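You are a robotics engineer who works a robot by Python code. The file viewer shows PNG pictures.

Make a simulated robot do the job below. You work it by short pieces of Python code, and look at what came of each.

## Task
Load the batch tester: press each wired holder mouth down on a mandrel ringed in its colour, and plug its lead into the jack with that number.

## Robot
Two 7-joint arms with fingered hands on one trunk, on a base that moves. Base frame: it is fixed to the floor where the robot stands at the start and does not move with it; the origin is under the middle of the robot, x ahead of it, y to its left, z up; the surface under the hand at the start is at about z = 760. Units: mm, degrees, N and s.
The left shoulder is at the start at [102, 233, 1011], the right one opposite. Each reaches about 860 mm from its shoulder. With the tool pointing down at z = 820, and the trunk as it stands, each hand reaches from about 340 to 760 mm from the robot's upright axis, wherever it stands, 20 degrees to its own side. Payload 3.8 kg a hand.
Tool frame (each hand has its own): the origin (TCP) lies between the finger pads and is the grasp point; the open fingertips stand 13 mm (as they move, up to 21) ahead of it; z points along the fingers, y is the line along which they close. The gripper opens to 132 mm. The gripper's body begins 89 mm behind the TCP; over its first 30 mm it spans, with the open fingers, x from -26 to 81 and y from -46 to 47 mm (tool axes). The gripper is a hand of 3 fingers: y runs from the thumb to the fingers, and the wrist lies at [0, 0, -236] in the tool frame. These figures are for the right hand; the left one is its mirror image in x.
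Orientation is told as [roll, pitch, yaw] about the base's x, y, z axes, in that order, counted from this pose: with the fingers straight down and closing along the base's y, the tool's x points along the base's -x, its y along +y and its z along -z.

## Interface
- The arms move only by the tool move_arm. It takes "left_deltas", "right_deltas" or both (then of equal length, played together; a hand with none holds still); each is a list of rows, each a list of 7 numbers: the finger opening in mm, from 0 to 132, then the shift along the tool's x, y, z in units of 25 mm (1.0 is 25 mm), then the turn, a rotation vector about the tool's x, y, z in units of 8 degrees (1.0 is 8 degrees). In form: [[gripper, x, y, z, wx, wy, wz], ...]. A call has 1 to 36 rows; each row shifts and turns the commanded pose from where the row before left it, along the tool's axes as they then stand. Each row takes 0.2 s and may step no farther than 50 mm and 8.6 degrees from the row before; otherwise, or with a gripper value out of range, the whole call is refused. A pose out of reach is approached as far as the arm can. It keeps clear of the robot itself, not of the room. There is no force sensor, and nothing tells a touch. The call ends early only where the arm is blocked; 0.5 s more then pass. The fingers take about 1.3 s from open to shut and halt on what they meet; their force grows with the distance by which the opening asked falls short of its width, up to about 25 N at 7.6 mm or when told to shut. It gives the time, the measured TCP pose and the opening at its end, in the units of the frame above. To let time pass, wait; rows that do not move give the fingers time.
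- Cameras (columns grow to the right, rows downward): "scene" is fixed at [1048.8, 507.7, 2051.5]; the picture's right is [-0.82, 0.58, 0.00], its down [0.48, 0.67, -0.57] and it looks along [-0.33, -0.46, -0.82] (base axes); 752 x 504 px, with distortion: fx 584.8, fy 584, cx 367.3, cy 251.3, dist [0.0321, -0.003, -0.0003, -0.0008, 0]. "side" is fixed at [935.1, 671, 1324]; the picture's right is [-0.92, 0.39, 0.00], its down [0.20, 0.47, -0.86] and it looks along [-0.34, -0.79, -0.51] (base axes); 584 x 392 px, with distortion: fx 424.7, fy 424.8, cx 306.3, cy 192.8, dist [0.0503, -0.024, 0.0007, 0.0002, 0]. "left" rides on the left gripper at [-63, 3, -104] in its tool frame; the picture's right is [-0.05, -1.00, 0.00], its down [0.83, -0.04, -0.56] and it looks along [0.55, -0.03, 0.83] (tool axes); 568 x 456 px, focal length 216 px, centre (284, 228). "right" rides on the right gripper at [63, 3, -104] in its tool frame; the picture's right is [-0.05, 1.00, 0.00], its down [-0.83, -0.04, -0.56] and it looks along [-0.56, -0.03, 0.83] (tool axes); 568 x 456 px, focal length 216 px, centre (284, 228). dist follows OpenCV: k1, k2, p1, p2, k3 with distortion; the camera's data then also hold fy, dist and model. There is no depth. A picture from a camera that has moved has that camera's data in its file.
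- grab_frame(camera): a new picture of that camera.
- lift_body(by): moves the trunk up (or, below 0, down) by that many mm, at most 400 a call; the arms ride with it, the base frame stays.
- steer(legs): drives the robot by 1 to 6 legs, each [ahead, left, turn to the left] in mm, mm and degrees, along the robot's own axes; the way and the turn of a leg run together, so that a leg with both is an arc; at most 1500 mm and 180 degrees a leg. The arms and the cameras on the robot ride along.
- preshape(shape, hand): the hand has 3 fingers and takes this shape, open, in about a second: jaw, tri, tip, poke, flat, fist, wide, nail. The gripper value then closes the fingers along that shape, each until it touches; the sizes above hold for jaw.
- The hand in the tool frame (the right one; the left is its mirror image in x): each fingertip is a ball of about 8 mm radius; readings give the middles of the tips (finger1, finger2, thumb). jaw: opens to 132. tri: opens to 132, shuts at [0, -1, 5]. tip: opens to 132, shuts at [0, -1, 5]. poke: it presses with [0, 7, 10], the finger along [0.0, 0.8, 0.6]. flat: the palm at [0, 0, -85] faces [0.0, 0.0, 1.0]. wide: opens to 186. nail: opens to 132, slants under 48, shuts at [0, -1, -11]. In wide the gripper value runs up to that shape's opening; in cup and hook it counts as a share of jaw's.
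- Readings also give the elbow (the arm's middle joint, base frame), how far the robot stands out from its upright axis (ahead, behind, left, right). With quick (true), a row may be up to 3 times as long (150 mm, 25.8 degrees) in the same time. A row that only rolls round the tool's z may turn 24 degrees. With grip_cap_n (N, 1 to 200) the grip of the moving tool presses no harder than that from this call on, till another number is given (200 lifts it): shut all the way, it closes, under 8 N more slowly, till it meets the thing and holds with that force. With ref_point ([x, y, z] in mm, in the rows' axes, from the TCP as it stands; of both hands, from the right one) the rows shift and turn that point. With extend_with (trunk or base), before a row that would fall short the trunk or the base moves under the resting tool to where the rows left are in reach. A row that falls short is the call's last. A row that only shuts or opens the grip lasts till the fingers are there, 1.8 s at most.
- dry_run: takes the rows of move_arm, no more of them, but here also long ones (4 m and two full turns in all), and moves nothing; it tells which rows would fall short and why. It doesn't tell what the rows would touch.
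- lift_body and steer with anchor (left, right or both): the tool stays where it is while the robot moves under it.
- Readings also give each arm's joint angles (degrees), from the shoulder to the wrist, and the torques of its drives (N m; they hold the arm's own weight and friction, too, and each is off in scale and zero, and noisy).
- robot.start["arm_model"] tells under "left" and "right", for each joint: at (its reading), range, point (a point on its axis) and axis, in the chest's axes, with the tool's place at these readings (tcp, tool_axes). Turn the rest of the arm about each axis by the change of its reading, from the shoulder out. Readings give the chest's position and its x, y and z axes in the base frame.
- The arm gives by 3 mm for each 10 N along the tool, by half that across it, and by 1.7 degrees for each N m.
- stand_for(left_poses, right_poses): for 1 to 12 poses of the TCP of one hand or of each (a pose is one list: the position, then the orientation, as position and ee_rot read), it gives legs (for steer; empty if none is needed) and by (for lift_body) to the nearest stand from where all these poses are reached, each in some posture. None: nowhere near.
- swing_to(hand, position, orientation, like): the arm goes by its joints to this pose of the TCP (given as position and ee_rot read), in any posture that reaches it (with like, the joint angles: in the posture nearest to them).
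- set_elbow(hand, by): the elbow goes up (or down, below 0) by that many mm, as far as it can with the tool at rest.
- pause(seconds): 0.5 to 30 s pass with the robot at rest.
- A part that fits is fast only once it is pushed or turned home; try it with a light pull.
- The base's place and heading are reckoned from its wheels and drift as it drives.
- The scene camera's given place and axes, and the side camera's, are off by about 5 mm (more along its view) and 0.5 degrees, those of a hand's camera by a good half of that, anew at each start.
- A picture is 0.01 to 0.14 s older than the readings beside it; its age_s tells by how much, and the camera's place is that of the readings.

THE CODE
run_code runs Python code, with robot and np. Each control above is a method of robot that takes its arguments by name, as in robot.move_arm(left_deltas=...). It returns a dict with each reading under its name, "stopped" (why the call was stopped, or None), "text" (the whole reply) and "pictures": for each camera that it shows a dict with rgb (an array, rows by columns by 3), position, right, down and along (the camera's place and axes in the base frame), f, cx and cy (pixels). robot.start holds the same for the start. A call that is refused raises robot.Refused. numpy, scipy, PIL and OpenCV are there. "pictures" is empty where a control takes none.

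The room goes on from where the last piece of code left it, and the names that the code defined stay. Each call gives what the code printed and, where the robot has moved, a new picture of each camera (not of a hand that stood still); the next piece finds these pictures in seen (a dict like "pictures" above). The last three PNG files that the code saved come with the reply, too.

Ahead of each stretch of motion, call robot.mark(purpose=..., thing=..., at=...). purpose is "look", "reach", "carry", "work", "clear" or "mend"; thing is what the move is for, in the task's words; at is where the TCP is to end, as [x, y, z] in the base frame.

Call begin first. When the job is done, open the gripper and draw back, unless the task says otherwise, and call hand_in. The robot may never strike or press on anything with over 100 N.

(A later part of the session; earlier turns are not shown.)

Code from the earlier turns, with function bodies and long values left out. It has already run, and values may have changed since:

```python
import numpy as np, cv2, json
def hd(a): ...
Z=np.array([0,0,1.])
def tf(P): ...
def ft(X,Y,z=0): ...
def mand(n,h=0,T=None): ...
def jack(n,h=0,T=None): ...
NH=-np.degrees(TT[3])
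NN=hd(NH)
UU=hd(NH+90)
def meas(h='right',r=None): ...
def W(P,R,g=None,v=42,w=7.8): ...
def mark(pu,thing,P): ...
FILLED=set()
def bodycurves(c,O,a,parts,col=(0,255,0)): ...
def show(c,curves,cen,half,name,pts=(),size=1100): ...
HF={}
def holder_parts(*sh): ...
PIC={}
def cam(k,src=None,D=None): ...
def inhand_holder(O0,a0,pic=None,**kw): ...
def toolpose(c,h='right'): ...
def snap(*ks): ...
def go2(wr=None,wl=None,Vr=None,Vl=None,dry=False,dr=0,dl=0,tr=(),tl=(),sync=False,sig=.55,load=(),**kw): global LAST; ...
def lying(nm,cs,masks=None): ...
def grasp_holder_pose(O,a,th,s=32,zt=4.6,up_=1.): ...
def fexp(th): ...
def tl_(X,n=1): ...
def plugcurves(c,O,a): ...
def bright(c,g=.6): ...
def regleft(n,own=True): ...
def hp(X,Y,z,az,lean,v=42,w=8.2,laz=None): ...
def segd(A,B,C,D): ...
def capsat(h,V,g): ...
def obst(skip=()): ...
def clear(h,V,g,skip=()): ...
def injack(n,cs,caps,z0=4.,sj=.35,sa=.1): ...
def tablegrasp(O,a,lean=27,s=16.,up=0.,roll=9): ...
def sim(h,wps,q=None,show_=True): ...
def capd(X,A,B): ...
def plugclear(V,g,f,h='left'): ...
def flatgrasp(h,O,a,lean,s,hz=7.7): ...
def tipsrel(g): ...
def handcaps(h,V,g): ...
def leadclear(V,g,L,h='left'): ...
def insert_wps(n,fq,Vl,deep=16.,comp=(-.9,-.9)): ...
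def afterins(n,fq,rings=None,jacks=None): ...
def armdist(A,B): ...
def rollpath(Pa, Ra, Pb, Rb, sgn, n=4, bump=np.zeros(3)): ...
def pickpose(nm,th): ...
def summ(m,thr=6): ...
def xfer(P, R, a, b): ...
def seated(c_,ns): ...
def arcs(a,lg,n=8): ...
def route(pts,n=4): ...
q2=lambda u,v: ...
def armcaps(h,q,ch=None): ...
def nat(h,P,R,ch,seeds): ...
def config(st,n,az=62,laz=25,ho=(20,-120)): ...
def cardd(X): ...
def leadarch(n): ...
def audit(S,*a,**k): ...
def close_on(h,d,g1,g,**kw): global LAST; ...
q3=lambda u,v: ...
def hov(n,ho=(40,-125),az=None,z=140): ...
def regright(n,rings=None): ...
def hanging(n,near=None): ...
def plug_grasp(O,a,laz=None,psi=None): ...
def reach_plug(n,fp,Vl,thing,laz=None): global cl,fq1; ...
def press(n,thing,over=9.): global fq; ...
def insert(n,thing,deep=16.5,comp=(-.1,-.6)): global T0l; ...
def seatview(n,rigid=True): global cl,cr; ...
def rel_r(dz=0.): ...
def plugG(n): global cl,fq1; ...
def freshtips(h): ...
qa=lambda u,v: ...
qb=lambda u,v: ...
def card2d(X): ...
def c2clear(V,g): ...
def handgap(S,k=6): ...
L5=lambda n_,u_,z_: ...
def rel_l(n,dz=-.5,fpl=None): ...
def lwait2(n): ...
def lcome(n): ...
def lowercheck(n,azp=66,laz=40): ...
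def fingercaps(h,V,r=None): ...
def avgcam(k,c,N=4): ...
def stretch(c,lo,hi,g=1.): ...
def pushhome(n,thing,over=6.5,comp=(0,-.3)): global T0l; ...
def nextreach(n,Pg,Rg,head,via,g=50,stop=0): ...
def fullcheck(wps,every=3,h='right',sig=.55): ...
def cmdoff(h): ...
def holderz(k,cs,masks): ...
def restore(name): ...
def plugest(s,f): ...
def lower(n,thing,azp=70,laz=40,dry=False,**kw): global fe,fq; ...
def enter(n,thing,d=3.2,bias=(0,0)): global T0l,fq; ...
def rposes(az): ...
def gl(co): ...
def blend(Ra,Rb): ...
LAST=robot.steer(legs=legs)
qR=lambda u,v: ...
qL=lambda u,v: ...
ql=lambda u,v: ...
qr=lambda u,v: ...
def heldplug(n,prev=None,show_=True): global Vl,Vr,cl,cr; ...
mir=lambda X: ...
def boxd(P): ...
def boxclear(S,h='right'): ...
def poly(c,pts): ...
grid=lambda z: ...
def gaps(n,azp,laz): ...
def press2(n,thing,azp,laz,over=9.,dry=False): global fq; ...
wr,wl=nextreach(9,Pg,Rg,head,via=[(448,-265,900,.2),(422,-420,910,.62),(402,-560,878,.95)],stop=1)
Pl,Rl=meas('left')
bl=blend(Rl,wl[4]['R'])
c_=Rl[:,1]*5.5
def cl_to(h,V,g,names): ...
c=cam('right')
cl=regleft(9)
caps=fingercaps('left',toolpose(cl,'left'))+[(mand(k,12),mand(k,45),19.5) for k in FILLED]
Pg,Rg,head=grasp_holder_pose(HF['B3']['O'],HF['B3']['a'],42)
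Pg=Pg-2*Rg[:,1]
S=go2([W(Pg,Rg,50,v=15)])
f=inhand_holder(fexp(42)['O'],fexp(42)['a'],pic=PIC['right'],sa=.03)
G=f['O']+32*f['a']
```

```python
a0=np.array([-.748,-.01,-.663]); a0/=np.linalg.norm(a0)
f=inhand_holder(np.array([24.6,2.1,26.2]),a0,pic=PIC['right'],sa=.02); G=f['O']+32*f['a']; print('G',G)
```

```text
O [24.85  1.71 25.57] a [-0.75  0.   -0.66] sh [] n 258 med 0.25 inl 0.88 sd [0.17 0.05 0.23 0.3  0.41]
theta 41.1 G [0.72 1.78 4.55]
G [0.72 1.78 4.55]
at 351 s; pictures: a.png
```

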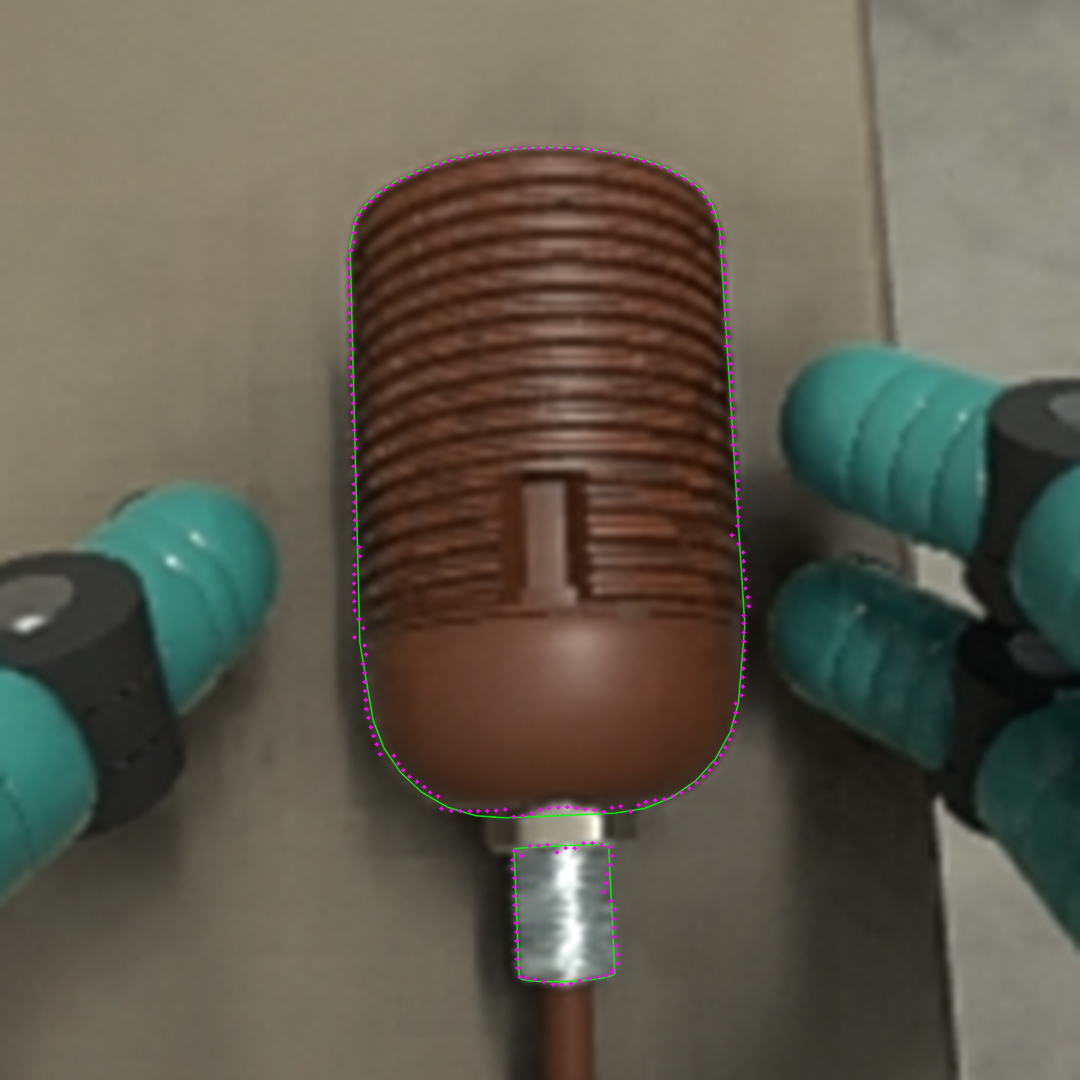

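```python
close_on('right',np.zeros(3),44,20,grip_cap_n=13)
snap(); f=inhand_holder(f['O']-np.array([.5,.5,0]),f['a'],pic=PIC['right'],sa=.05); fe=dict(O=f['O'],a=f['a']); print(fe)
n=10; P,R=meas()
wr=[W(P+Z*28+(ft(4,0,0)-ft(0,0,0)),R,20,v=22),hp(418,-655,892,90,74),hp(445,-570,992,84,40),hp(462,-450,1003,68,8),hov(n,ho=(42,-122))]
wl=lcome(n)
S=go2(wr,wl,dry=True,sig=1.7,dl=4); audit(S,every=2,f=fe); print(boxclear(S)); print(boxclear(S,'left'))
print(np.round([np.r_[tf(s[0]+s[1]@fe['O']),np.degrees(np.arccos((s[1]@fe['a'])[2]))] for s in S['right']]).astype(int).tolist())
cl=cam('left'); cd=cam('side'); 
show(bright(cl,.7),[(leadarch(9),(0,255,0)),(leadarch(8),(0,255,0))],jack(9,60),180,'b.png',size=900)
show(bright(cd,.7),[(leadarch(9),(0,255,0)),(leadarch(8),(0,255,0))],jack(9,60),50,'c.png',size=800)
```

```text
t 351.7 P [ 186.5 -724.4  782. ] grip 32.3 q [ 136   71 -120  102 -115   79   34] stopped None
   elbow(tf) [ 145. -529. 1101.]
   [[12.1, 23.9, 5.5], [-12.0, 24.4, 4.9], [0.7, -24.1, 4.2]]
O [24.24 -0.15 25.34] a [-0.74  0.03 -0.67] sh [] n 259 med 0.27 inl 0.88 sd [0.17 0.06 0.22 0.31 0.42]
theta 42.2 G [0.53 0.77 3.86]
{'O': array([24.24, -0.15, 25.34]), 'a': array([-0.74,  0.03, -0.67])}
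22 rows ['every row is in reach']
0 arms 286  | r [ 397 -669  783] q[ 135   71 -118  101 -115   80   33] card 471 lead 294 e 0 | l [ 591 -159  955] q[139  65 -83  87 -59  93  28] card 277 lead 19 e 0
2 arms 286  | r [ 401 -667  801] q[ 136   72 -115  101 -112   81   29] card 479 lead 299 e 0 | l [ 591 -159  955] q[139  65 -83  87 -59  93  28] card 277 lead 19 e 0
4 arms 296  | r [ 409 -659  846] q[ 140   74 -110   96 -102   84   20] card 491 lead 324 e 0 | l [ 592 -162  955] q[139  65 -83  86 -59  93  28] card 276 lead 19 e 0
6 arms 322  | r [ 422 -637  902] q[ 143   73 -103   83  -87   91    8] card 499 lead 377 e 0 | l [ 596 -174  953] q[138  63 -84  83 -59  93  27] card 271 lead 19 e 0
8 arms 322  | r [ 434 -601  949] q[145  68 -98  67 -72 100   1] card 503 lead 380 e 0 | l [ 602 -197  945] q[138  58 -84  78 -59  93  25] card 262 lead 26 e 0
10 arms 282  | r [ 445 -556  981] q[145  65 -94  54 -60 106   2] card 499 lead 361 e 0 | l [ 597 -218  928] q[136  55 -84  76 -60  90  25] card 255 lead 25 e 0
12 arms 242  | r [ 453 -504  994] q[143  67 -90  55 -47 104  11] card 481 lead 329 e 0 | l [ 584 -230  907] q[135  54 -85  78 -60  87  27] card 255 lead 23 e 0
14 arms 201  | r [ 460 -449  992] q[140  73 -86  68 -39  93  23] card 459 lead 281 e 0 | l [ 577 -234  897] q[134  54 -85  79 -60  86  28] card 255 lead 19 e 0
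16 arms 157  | r [ 466 -395  977] q[137  78 -85  84 -35  77  33] card 435 lead 229 e 0 | l [ 576 -235  895] q[134  54 -85  80 -60  85  28] card 255 lead 18 e 0
18 arms 122  | r [ 470 -353  960] q[135  81 -85  96 -36  65  41] card 417 lead 186 e 0 | l [ 576 -235  895] q[134  54 -85  80 -60  85  28] card 255 lead 18 e 0
20 arms 107  | r [ 471 -334  952] q[134  82 -85 101 -38  59  44] card 410 lead 166 e 0 | l [ 576 -235  895] q[134  54 -85  80 -60  85  28] card 255 lead 18 e 0
21 arms 104  | r [ 472 -330  950] q[134  82 -84 102 -38  58  45] card 409 lead 162 e 0 | l [ 576 -235  895] q[134  54 -85  80 -61  85  28] card 255 lead 18 e 0
{'right card': 409, 'right leads': 162, 'right -err': 0, 'left card': 255, 'left leads': 18, 'left -err': 0, 'arms': 104}
[104, 103, 101, 100, 106, 120, 132, 143, 154, 167, 179, 187, 191, 192, 189, 183, 177, 174, 173, 173, 172, 172]
[270, 270, 270, 270, 268, 264, 256, 245, 232, 218, 205, 194, 187, 182, 179, 178, 178, 178, 178, 178, 178, 178]
[[397, -669, 783, 90], [398, -668, 789, 89], [401, -667, 801, 88], [404, -664, 821, 85], [409, -659, 846, 81], [415, -650, 874, 75], [422, -637, 902, 68], [428, -621, 927, 61], [434, -601, 949, 53], [440, -580, 968, 45], [445, -556, 981, 37], [449, -531, 989, 30], [453, -504, 994, 23], [457, -477, 995, 17], [460, -449, 992, 12], [464, -421, 986, 8], [466, -395, 977, 5], [468, -371, 968, 3], [470, -353, 960, 2], [471, -340, 954, 1], [471, -334, 952, 0], [472, -330, 950, 0]]
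at 352 s; pictures: scene, right, side, a.png, b.png, c.png
```

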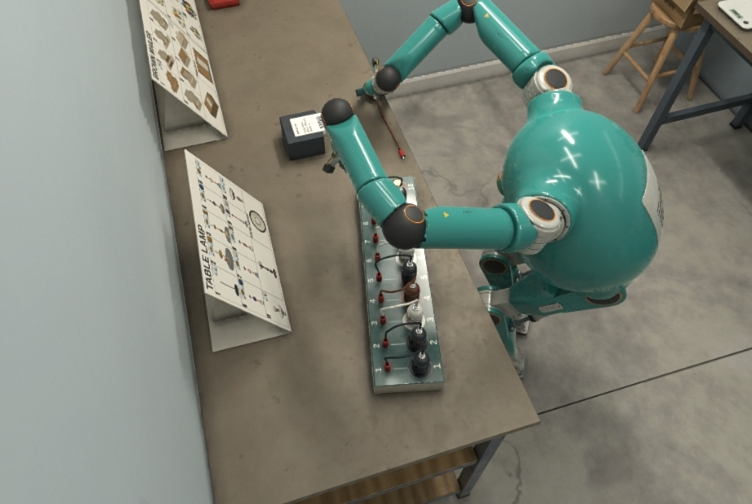

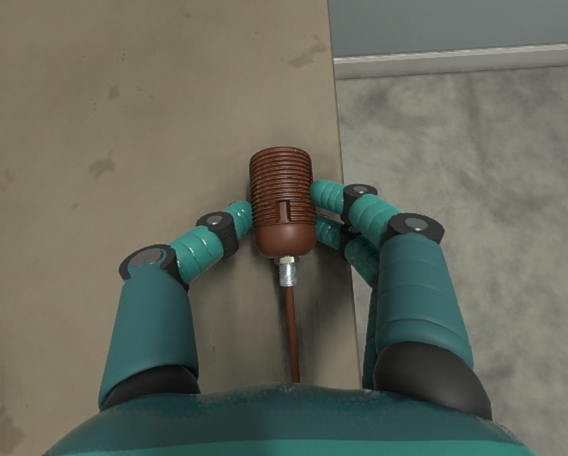

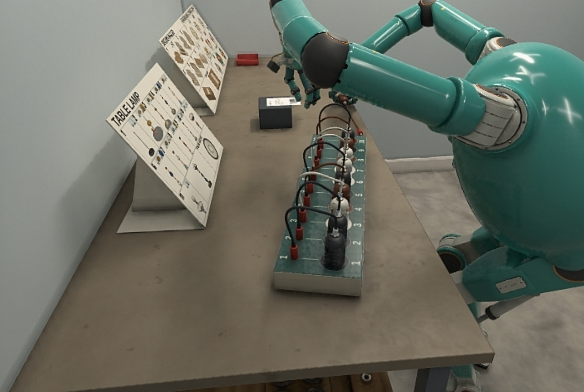

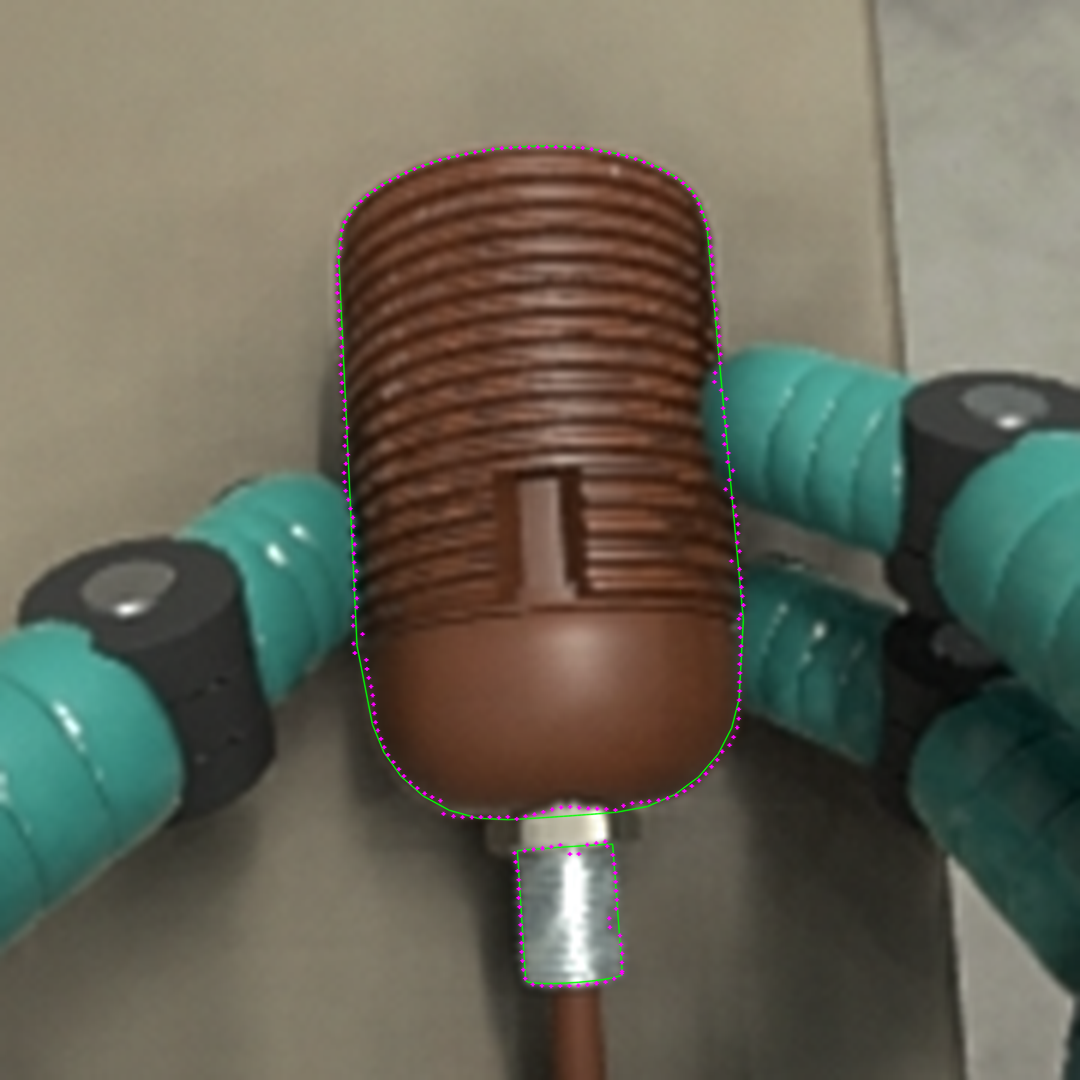

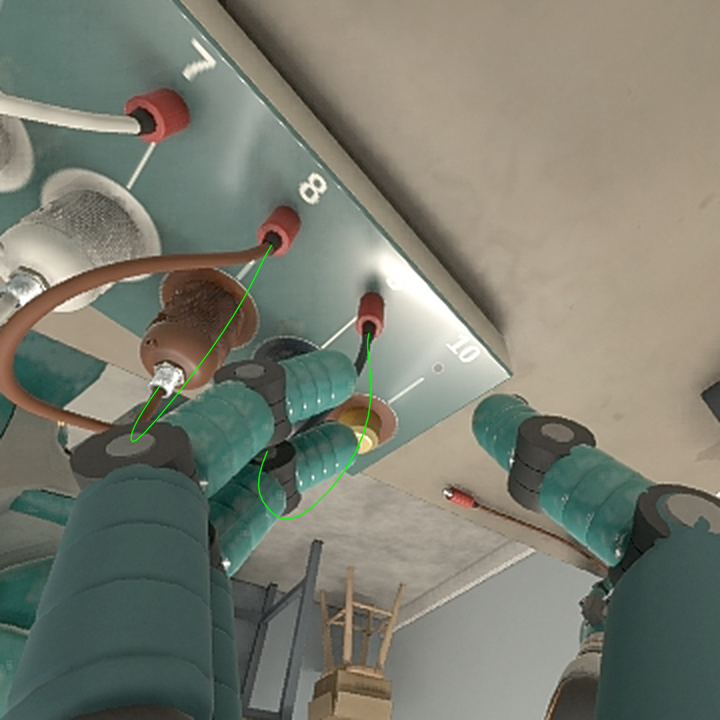

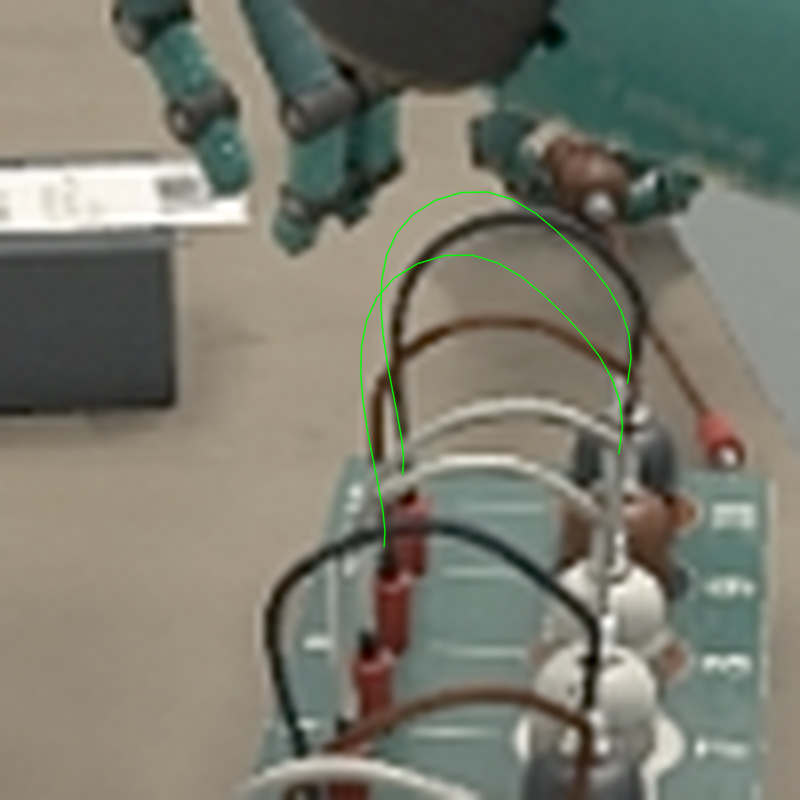

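```python
mark('carry','brown holder',wr[-1]['P']); S=go2(wr,wl,sig=1.7,dl=4)
print(LAST['right_fingertips'])
snap()
fp,Vl,Vr=hanging(n,near=mand(n,42)+NN*88-UU*52)
```

```text
t 356.6 P [ 346.8 -459.3  984.9] grip 31.9 q [141  82 -94 102 -34  56  42] stopped None
   elbow(tf) [  82. -535. 1126.]
   right rows 22 off [-1.8 -0.2  0.1] [ 0.04 -0.11  0.14]
t 356.6 P [ 478.8 -395.4  894.4] grip 31.9 q [134  54 -85  80 -60  85  28] stopped None
   elbow(tf) [ 580.   92. 1103.]
   left rows 22 off [ 0.9  2.3 -0.4] [ 0.23  0.27 -0.05]
[[11.9, 22.6, 5.3], [-12.0, 24.4, 4.9], [0.7, -24.1, 4.2]]
reg: shift [ 0.77  0.14 -0.57] rot [-0.15 -0.13  0.28] n 23 [10, 10, 10, 10] med 0.045 jack res [ 0.01 -0.06  0.01 -0.06  0.01 -0.06  0.01 -0.06]
reg: shift [-0.15  0.64  0.83] rot [ 0.02 -0.13  0.01] n 56 [10] med 0.1 jack res [-0.01 -0.03]
blob [ 73.14 -29.12  47.57] [0.7 0.7 5.9 9. ]
O [ 423.31 -392.48  844.47] a [-0.1  -0.09  0.99] sh [7.1 4. ] n 151 med 0.26 inl 0.88 sd [0.27 0.13 0.21 0.69 0.59]
front [ 72.35 -29.3   34.65] radial 99.0 az 71.0 drop -104.0 axis [-2.4  -7.26]
at 360 s; pictures: scene, right, left, side, a.png, b.png, c.png
```

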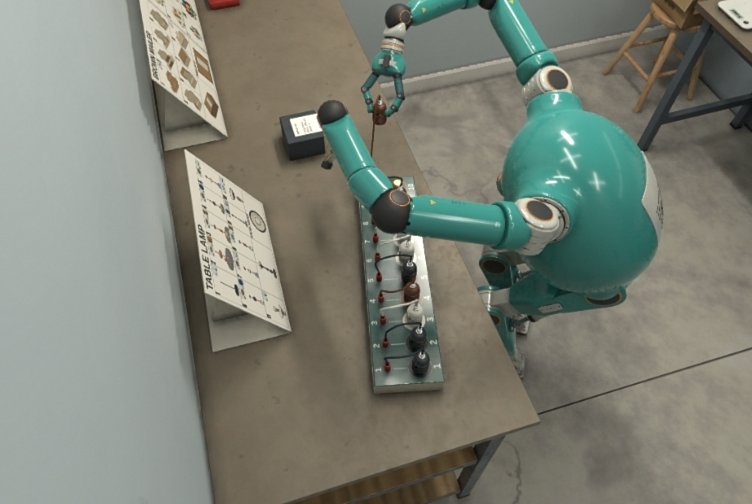

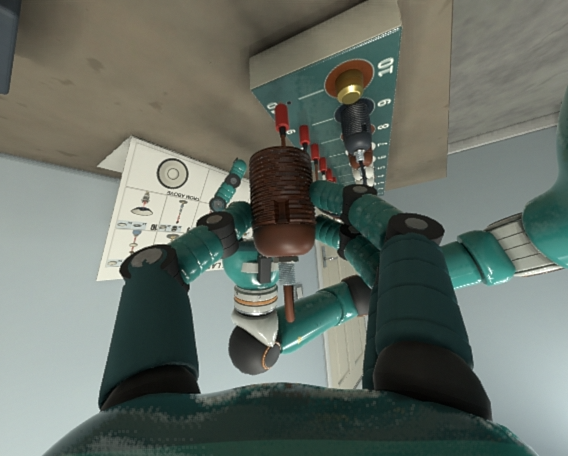

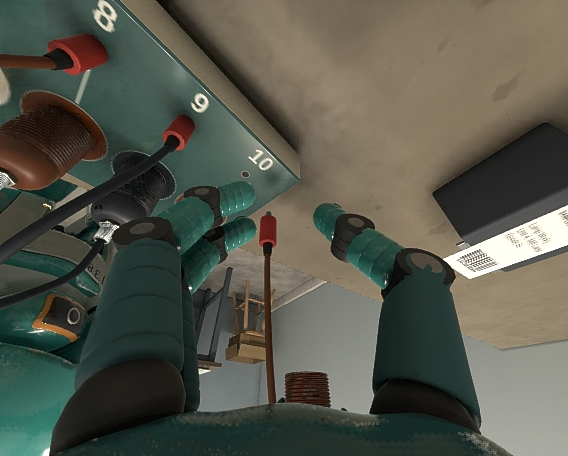

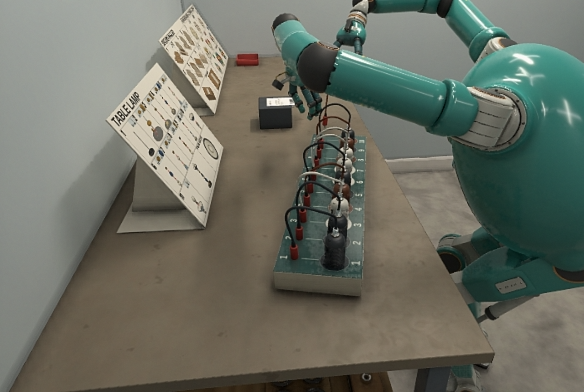

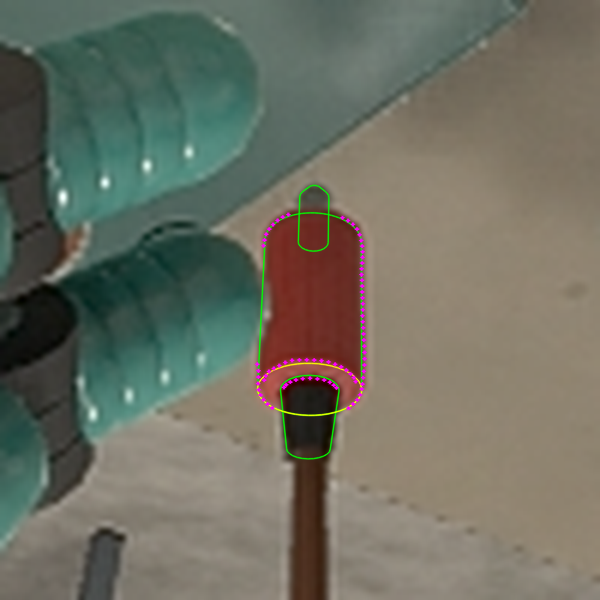

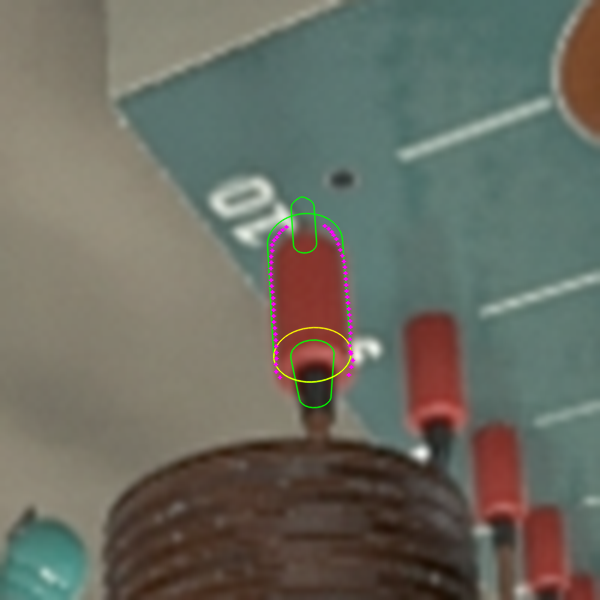

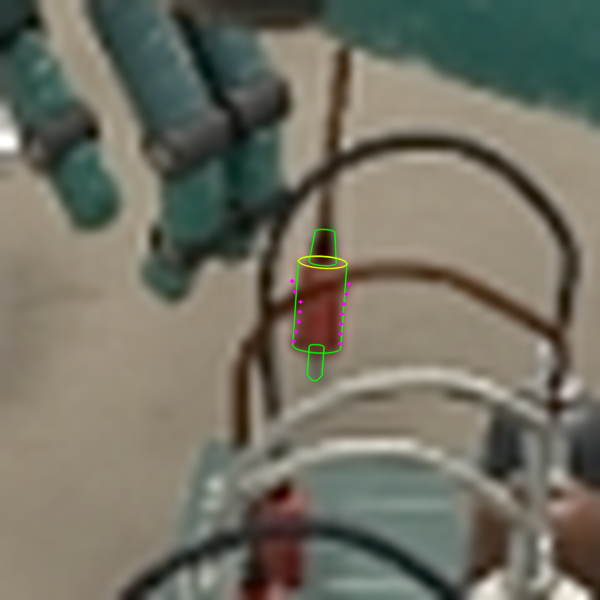

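```python
fp0=fp; fp,Vl,Vr=hanging(n,near=fp['O']+Z*12); print(fp['O']-fp0['O'])
fp0=fp; fp,Vl,Vr=hanging(n,near=fp['O']+Z*12); print(fp['O']-fp0['O'])
```

```text
reg: shift [ 0.7   0.15 -0.58] rot [-0.15 -0.13  0.28] n 23 [10, 10, 10, 10] med 0.055 jack res [ 0.01 -0.06  0.01 -0.06  0.01 -0.06  0.01 -0.06]
reg: shift [-0.19  0.64  0.91] rot [ 0.02 -0.13  0.01] n 56 [10] med 0.1 jack res [-0.03  0.01]
blob [ 71.4  -37.41  42.02] [0.1 0.1 2.4 9. ]
O [ 419.08 -398.52  841.16] a [-0.07 -0.06  1.  ] sh [7.1 4. ] n 169 med 0.19 inl 1.0 sd [0.2  0.11 0.14 0.59 0.49]
front [ 71.77 -36.65  31.33] radial 92.0 az 70.0 drop -108.0 axis [-1.62 -4.82]
[-4.23 -6.04 -3.31]
reg: shift [ 0.72  0.14 -0.57] rot [-0.15 -0.13  0.28] n 23 [10, 10, 10, 10] med 0.05 jack res [ 0.01 -0.06  0.01 -0.06  0.01 -0.06  0.01 -0.06]
reg: shift [-0.2   0.65  0.91] rot [ 0.02 -0.13  0.01] n 56 [10] med 0.1 jack res [-0.02  0.01]
blob [ 71.39 -37.51  41.96] [0.  0.  2.2 9. ]
O [ 419.06 -398.53  841.16] a [-0.07 -0.06  1.  ] sh [7.1 4. ] n 170 med 0.2 inl 1.0 sd [0.2  0.11 0.13 0.59 0.48]
front [ 71.76 -36.68  31.33] radial 92.0 az 70.0 drop -108.0 axis [-1.64 -4.79]
[-0.02 -0.01  0.  ]
at 360 s; pictures: a.png, b.png, c.png
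```

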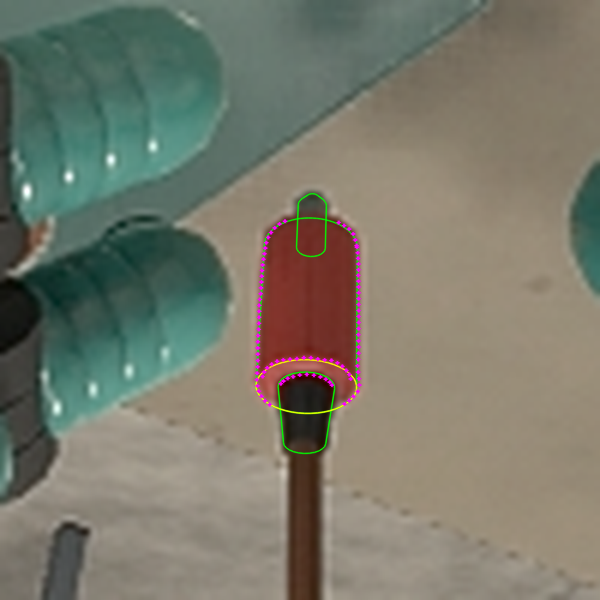

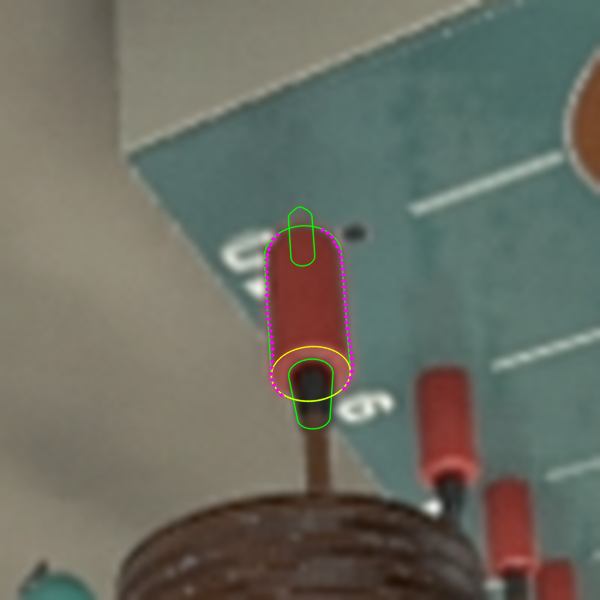

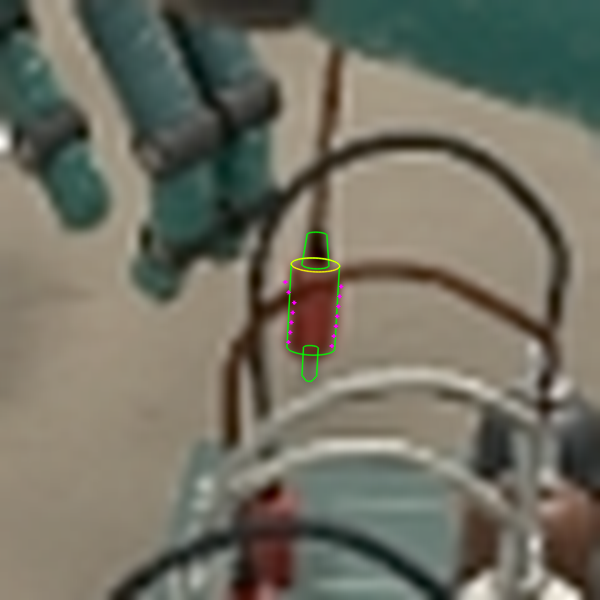

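```python
Pg,Rg=plug_grasp(fp['O'],fp['a'],47)
wl=[W(Pg+hd(NH+47)*20+Z*9,Rg,31,v=22,w=5),W(Pg,Rg,30,v=11)]
S=go2(wl=wl,Vl=Vl,dry=True); Ls=leadarch(9)
ld=[round(min(capd(Ls,A,B)-r-2.5 for A,B,r in capsat('left',s[:2],s[2]))) for s in S['left']]; print(ld)
if min(ld)>5: reach_plug(n,fp,Vl,"plug of the brown holder's lead",laz=47)
```

```text
6 rows ['every row is in reach']
[14, 11, 16, 22, 27, 29]
6 rows ['every row is in reach']
0 arms 104  | l [ 571 -234  892] q[134  54 -85  80 -59  85  28] card 255 lead 14 e 0
4 arms 80  | l [ 524 -253  865] q[129  54 -83  85 -56  77  33] card 269 lead 25 e 0
5 arms 78  | l [ 522 -255  864] q[129  53 -83  85 -56  77  33] card 270 lead 26 e 0
{'left card': 256, 'left leads': 11, 'left -err': 0, 'arms': 79}
([(np.float64(48.7), 'M10', 0), (np.float64(48.9), 'M10', 4)], 'panel', np.float64(36.0))
t 361.5 P [ 420.5 -402.6  863.4] grip 30.2 q [129  53 -83  85 -56  77  33] stopped None
   elbow(tf) [ 588.   91. 1076.]
   left rows 6 off [-0.1 -1.9 -0.4] [-0.14 -0.09 -0.28]
reg: shift [ 1.29  0.41 -1.58] rot [-0.03 -0.2   0.26] n 54 [10, 10, 10, 10] med 0.09 jack res [-0.06 -0.11 -0.06 -0.11 -0.06 -0.11 -0.06 -0.11]
reg: shift [-0.19  0.65  0.9 ] rot [ 0.03 -0.14  0.02] n 55 [10] med 0.095 jack res [-0.02  0.01]
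O [ 417.54 -400.5   839.43] a [-0.08 -0.05  1.  ] sh [7.1 4. ] n 203 med 0.21 inl 1.0 sd [0.15 0.07 0.12 0.33 0.28]
G [0.75 0.98 6.92] [ 0.49  0.   -0.87]
   tip s 13.0 out -11.4 lat 23.2 dist 25.9
   tip s 25.1 out 8.7 lat 22.3 dist 23.9
   tip s 19.9 out -2.2 lat -25.3 dist 25.4
at 362 s; pictures: scene, left, side, a.png, b.png
```

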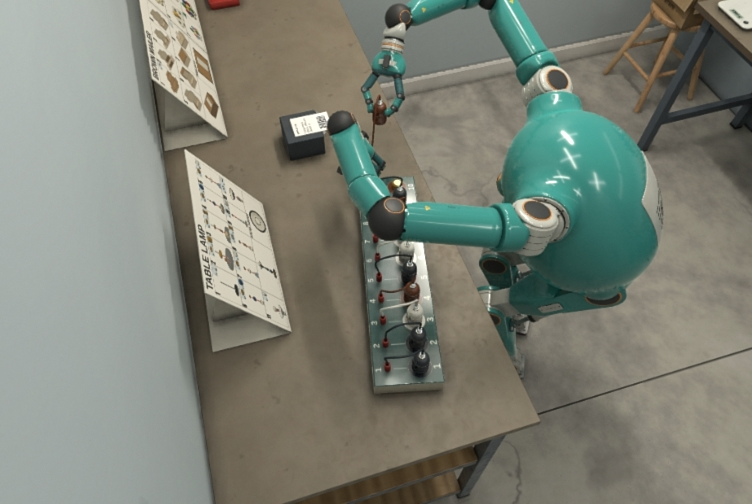

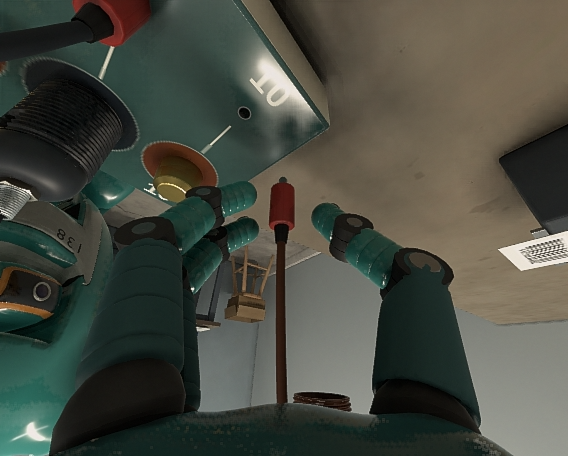

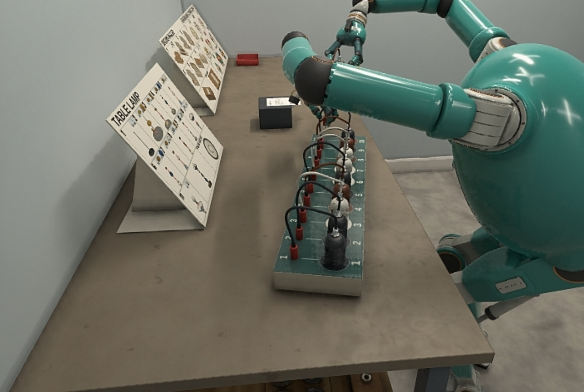

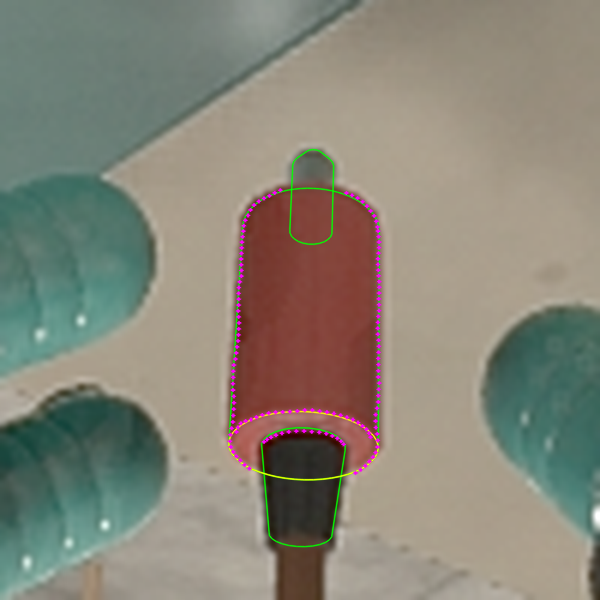

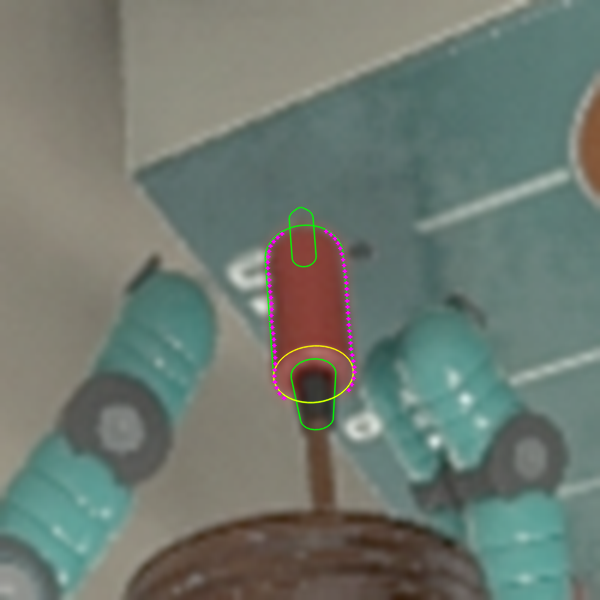

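```python
G=plugG(n)
close_on('left',G-np.array([-0.25,.5,4.9]),22,0,grip_cap_n=200)
snap(); LAST['left_fingertips']=freshtips('left').tolist(); print(LAST['left_fingertips']); fq=heldplug(n)
```

```text
reg: shift [ 1.28  0.41 -1.57] rot [-0.03 -0.2   0.26] n 54 [10, 10, 10, 10] med 0.09 jack res [-0.06 -0.11 -0.06 -0.11 -0.06 -0.11 -0.06 -0.11]
reg: shift [-0.19  0.65  0.88] rot [ 0.03 -0.14  0.01] n 55 [10] med 0.105 jack res [-0.01 -0.01]
O [ 417.5  -400.49  839.4 ] a [-0.08 -0.05  1.  ] sh [7.1 4. ] n 203 med 0.2 inl 1.0 sd [0.15 0.07 0.13 0.34 0.29]
G [0.76 0.99 6.96] [ 0.49  0.   -0.87]
t 363.2 P [ 418.7 -400.9  863.2] grip 6.3 q [129  53 -83  86 -56  76  33] stopped None
   elbow(tf) [ 589.   92. 1077.]
   [[-11.7, 10.8, 5.6], [12.6, 7.4, 4.1], [0.5, -12.2, 3.2]]
[[-12.1, 11.5, 7.2], [11.7, 1.4, 3.4], [-0.9, -9.9, 2.8]]
reg: shift [ 0.97  1.63 -1.55] rot [-0.07 -0.3   0.3 ] n 55 [10, 10, 10, 10] med 0.07 jack res [-0.04 -0.06 -0.04 -0.06 -0.04 -0.06 -0.04 -0.06]
reg: shift [-0.17  0.71  0.89] rot [ 0.03 -0.13  0.01] n 56 [] med 0.1 jack res []
O [ 412.6  -400.88  841.92] a [0.22 0.2  0.95] sh [7.1 4. ] n 98 med 0.23 inl 0.98 sd [0.21 0.14 0.16 0.46 0.42]
   tip s 13.6 out -10.0 lat 8.3 dist 13.0
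   tip s 19.2 out 13.0 lat -2.9 dist 13.3
   tip s 16.2 out 0.4 lat -13.8 dist 13.8
tip-jack [ -7.46 -44.83  22.55] axis [ 5.16 16.32] tool G [-1.52  3.88  4.06] a [ 0.15  0.15 -0.98] | mouth [  40.55 -122.89  139.08] [-0.09 -0.18]
at 363 s; pictures: scene, left, side, a.png, b.png
```

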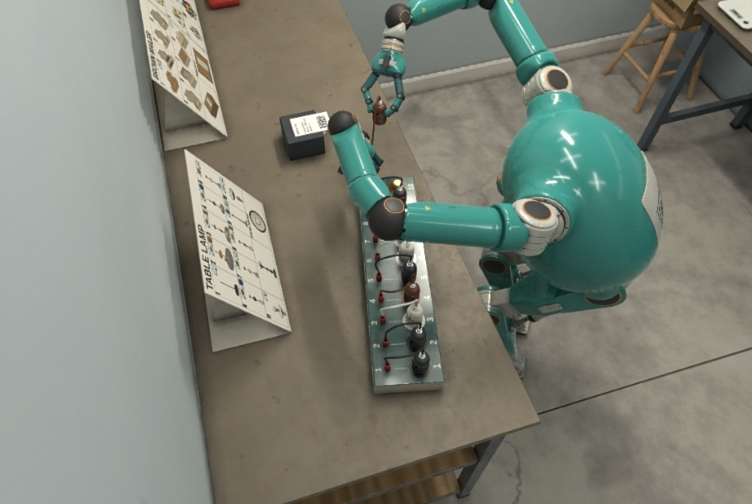

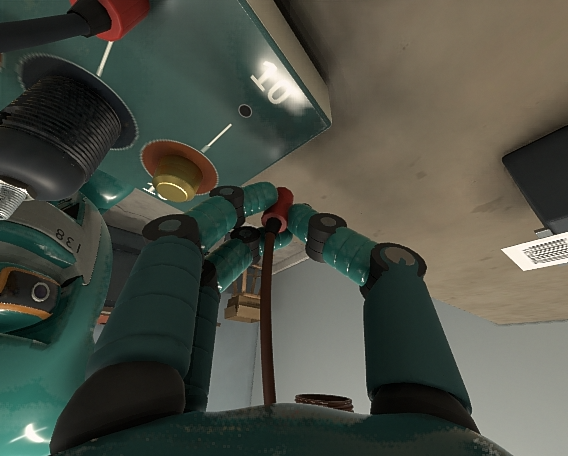

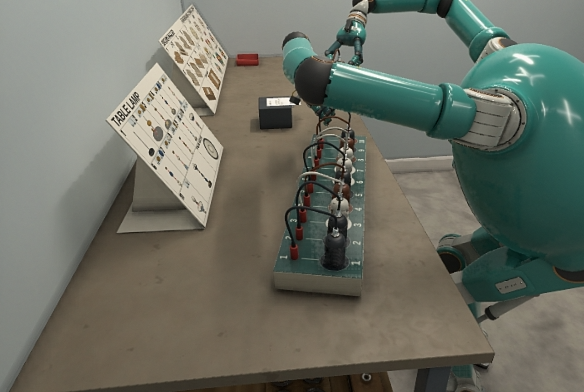

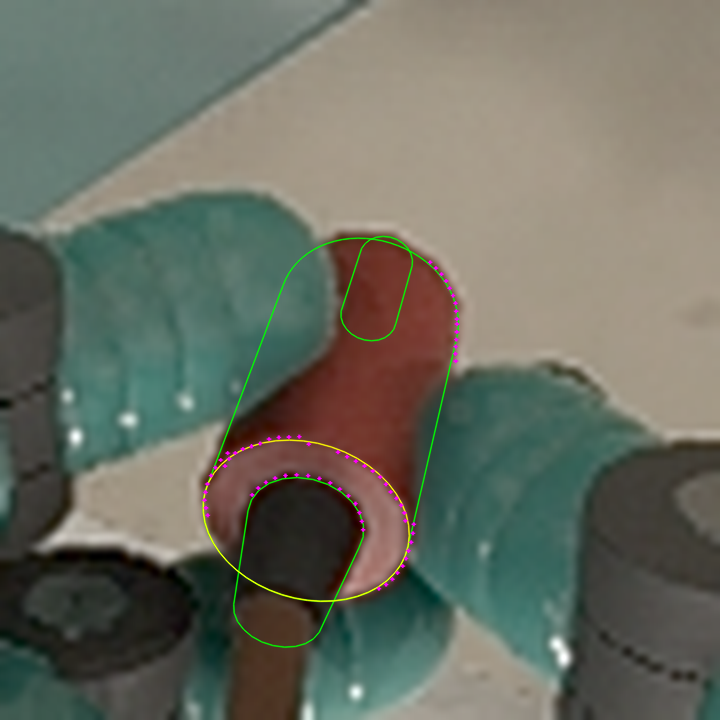

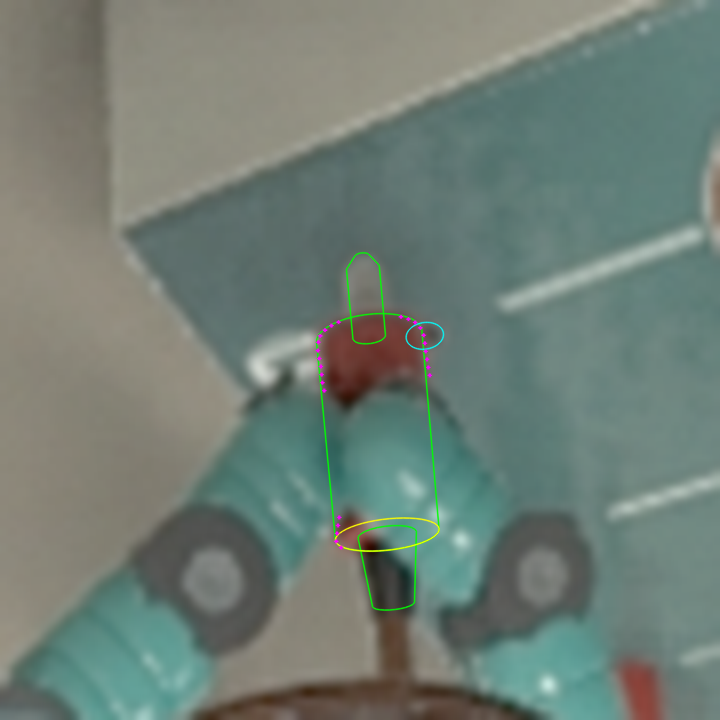

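```python
snap(); LAST['left_fingertips']=freshtips('left').tolist(); print(LAST['left_fingertips']); fq=heldplug(n,fq,show_=False)
f=inhand_holder(fe['O'],fe['a'],pic=PIC['right'],name='c.png'); fe=dict(O=f['O'],a=f['a'])
for azp,laz in ((62,48),(58,52)): print(azp,laz,*gaps(10,azp,laz))
lower(n,'brown holder onto mandrel 10',azp=60,laz=51,dry=True)
```

```text
[[-12.1, 11.5, 7.2], [11.7, 1.4, 3.4], [-0.9, -9.9, 2.8]]
reg: shift [ 0.98  1.58 -1.54] rot [-0.09 -0.28  0.32] n 54 [10, 10, 10, 10] med 0.07 jack res [-0.04 -0.06 -0.04 -0.06 -0.04 -0.06 -0.04 -0.06]
reg: shift [-0.17  0.71  0.9 ] rot [ 0.03 -0.13  0.01] n 56 [] med 0.1 jack res []
O [ 412.56 -400.92  841.94] a [0.23 0.2  0.95] sh [7.1 4. ] n 97 med 0.24 inl 0.98 sd [0.22 0.14 0.15 0.45 0.43]
   tip s 13.6 out -10.0 lat 8.3 dist 13.0
   tip s 19.2 out 13.0 lat -2.8 dist 13.3
   tip s 16.2 out 0.4 lat -13.8 dist 13.8
tip-jack [ -7.5  -44.9   22.57] axis [ 5.27 16.43] tool G [-1.51  3.87  4.05] a [ 0.14  0.15 -0.98] | mouth [  40.55 -122.89  139.08] [-0.09 -0.18]
O [24.7  -0.25 25.5 ] a [-0.75  0.02 -0.66] sh [] n 258 med 0.25 inl 0.9 sd [0.18 0.06 0.24 0.33 0.44]
theta 41.3 G [0.67 0.43 4.38]
62 48 [(14, 8, 1, 12), (19, 8, 1, 11), (13, 8, 1, 11)] [43, 18] [(17, 'H9'), (32, 'H9')] [(18, 'S9'), (18, 'P9')] [ 135   72 -103  128  -80   21   88] [132  49 -89  85 -63  85  40]
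58 52 [(14, 8, 1, 14), (19, 8, 1, 14), (14, 8, 1, 13)] [42, 19] [(14, 'H9'), (30, 'H9')] [(19, 'S9'), (20, 'P9')] [ 136   72 -103  131  -94   21  105] [132  50 -89  86 -62  84  44]
([(np.float64(15.5), 'H9', 4), (np.float64(30.8), 'H9', 5)], 'panel', np.float64(15.1)) ([(np.float64(18.9), 'S9', 5), (np.float64(19.4), 'P9', 5)], 'panel', np.float64(4.5))
hand gaps 13.5 18.6 13.3
10 rows ['every row is in reach']
0 arms 73  | r [ 470 -324  945] q[141  82 -94 104 -35  55  43] card 408 lead 156 e 0 | l [ 521 -254  863] q[129  53 -83  86 -56  77  34] card 272 lead 26 e 0
4 arms 25  | r [ 459 -241  893] q[ 143   80 -100  123  -53   33   67] card 392 lead 73 e 0 | l [ 529 -234  858] q[133  50 -87  84 -59  84  40] card 279 lead 19 e 0
8 arms 14  | r [ 458 -203  845] q[ 145   73 -108  129  -74   20   89] card 376 lead 35 e 0 | l [ 533 -222  848] q[134  49 -90  85 -61  86  42] card 277 lead 12 e 0
9 arms 13  | r [ 459 -201  841] q[ 144   73 -108  129  -76   20   90] card 375 lead 33 e 0 | l [ 533 -221  847] q[134  50 -90  85 -61  86  42] card 276 lead 11 e 0
{'right card': 376, 'right leads': 34, 'right -err': 0, 'left card': 272, 'left leads': 12, 'left -err': 0, 'arms': 14}
at 363 s; pictures: scene, side, c.png
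```

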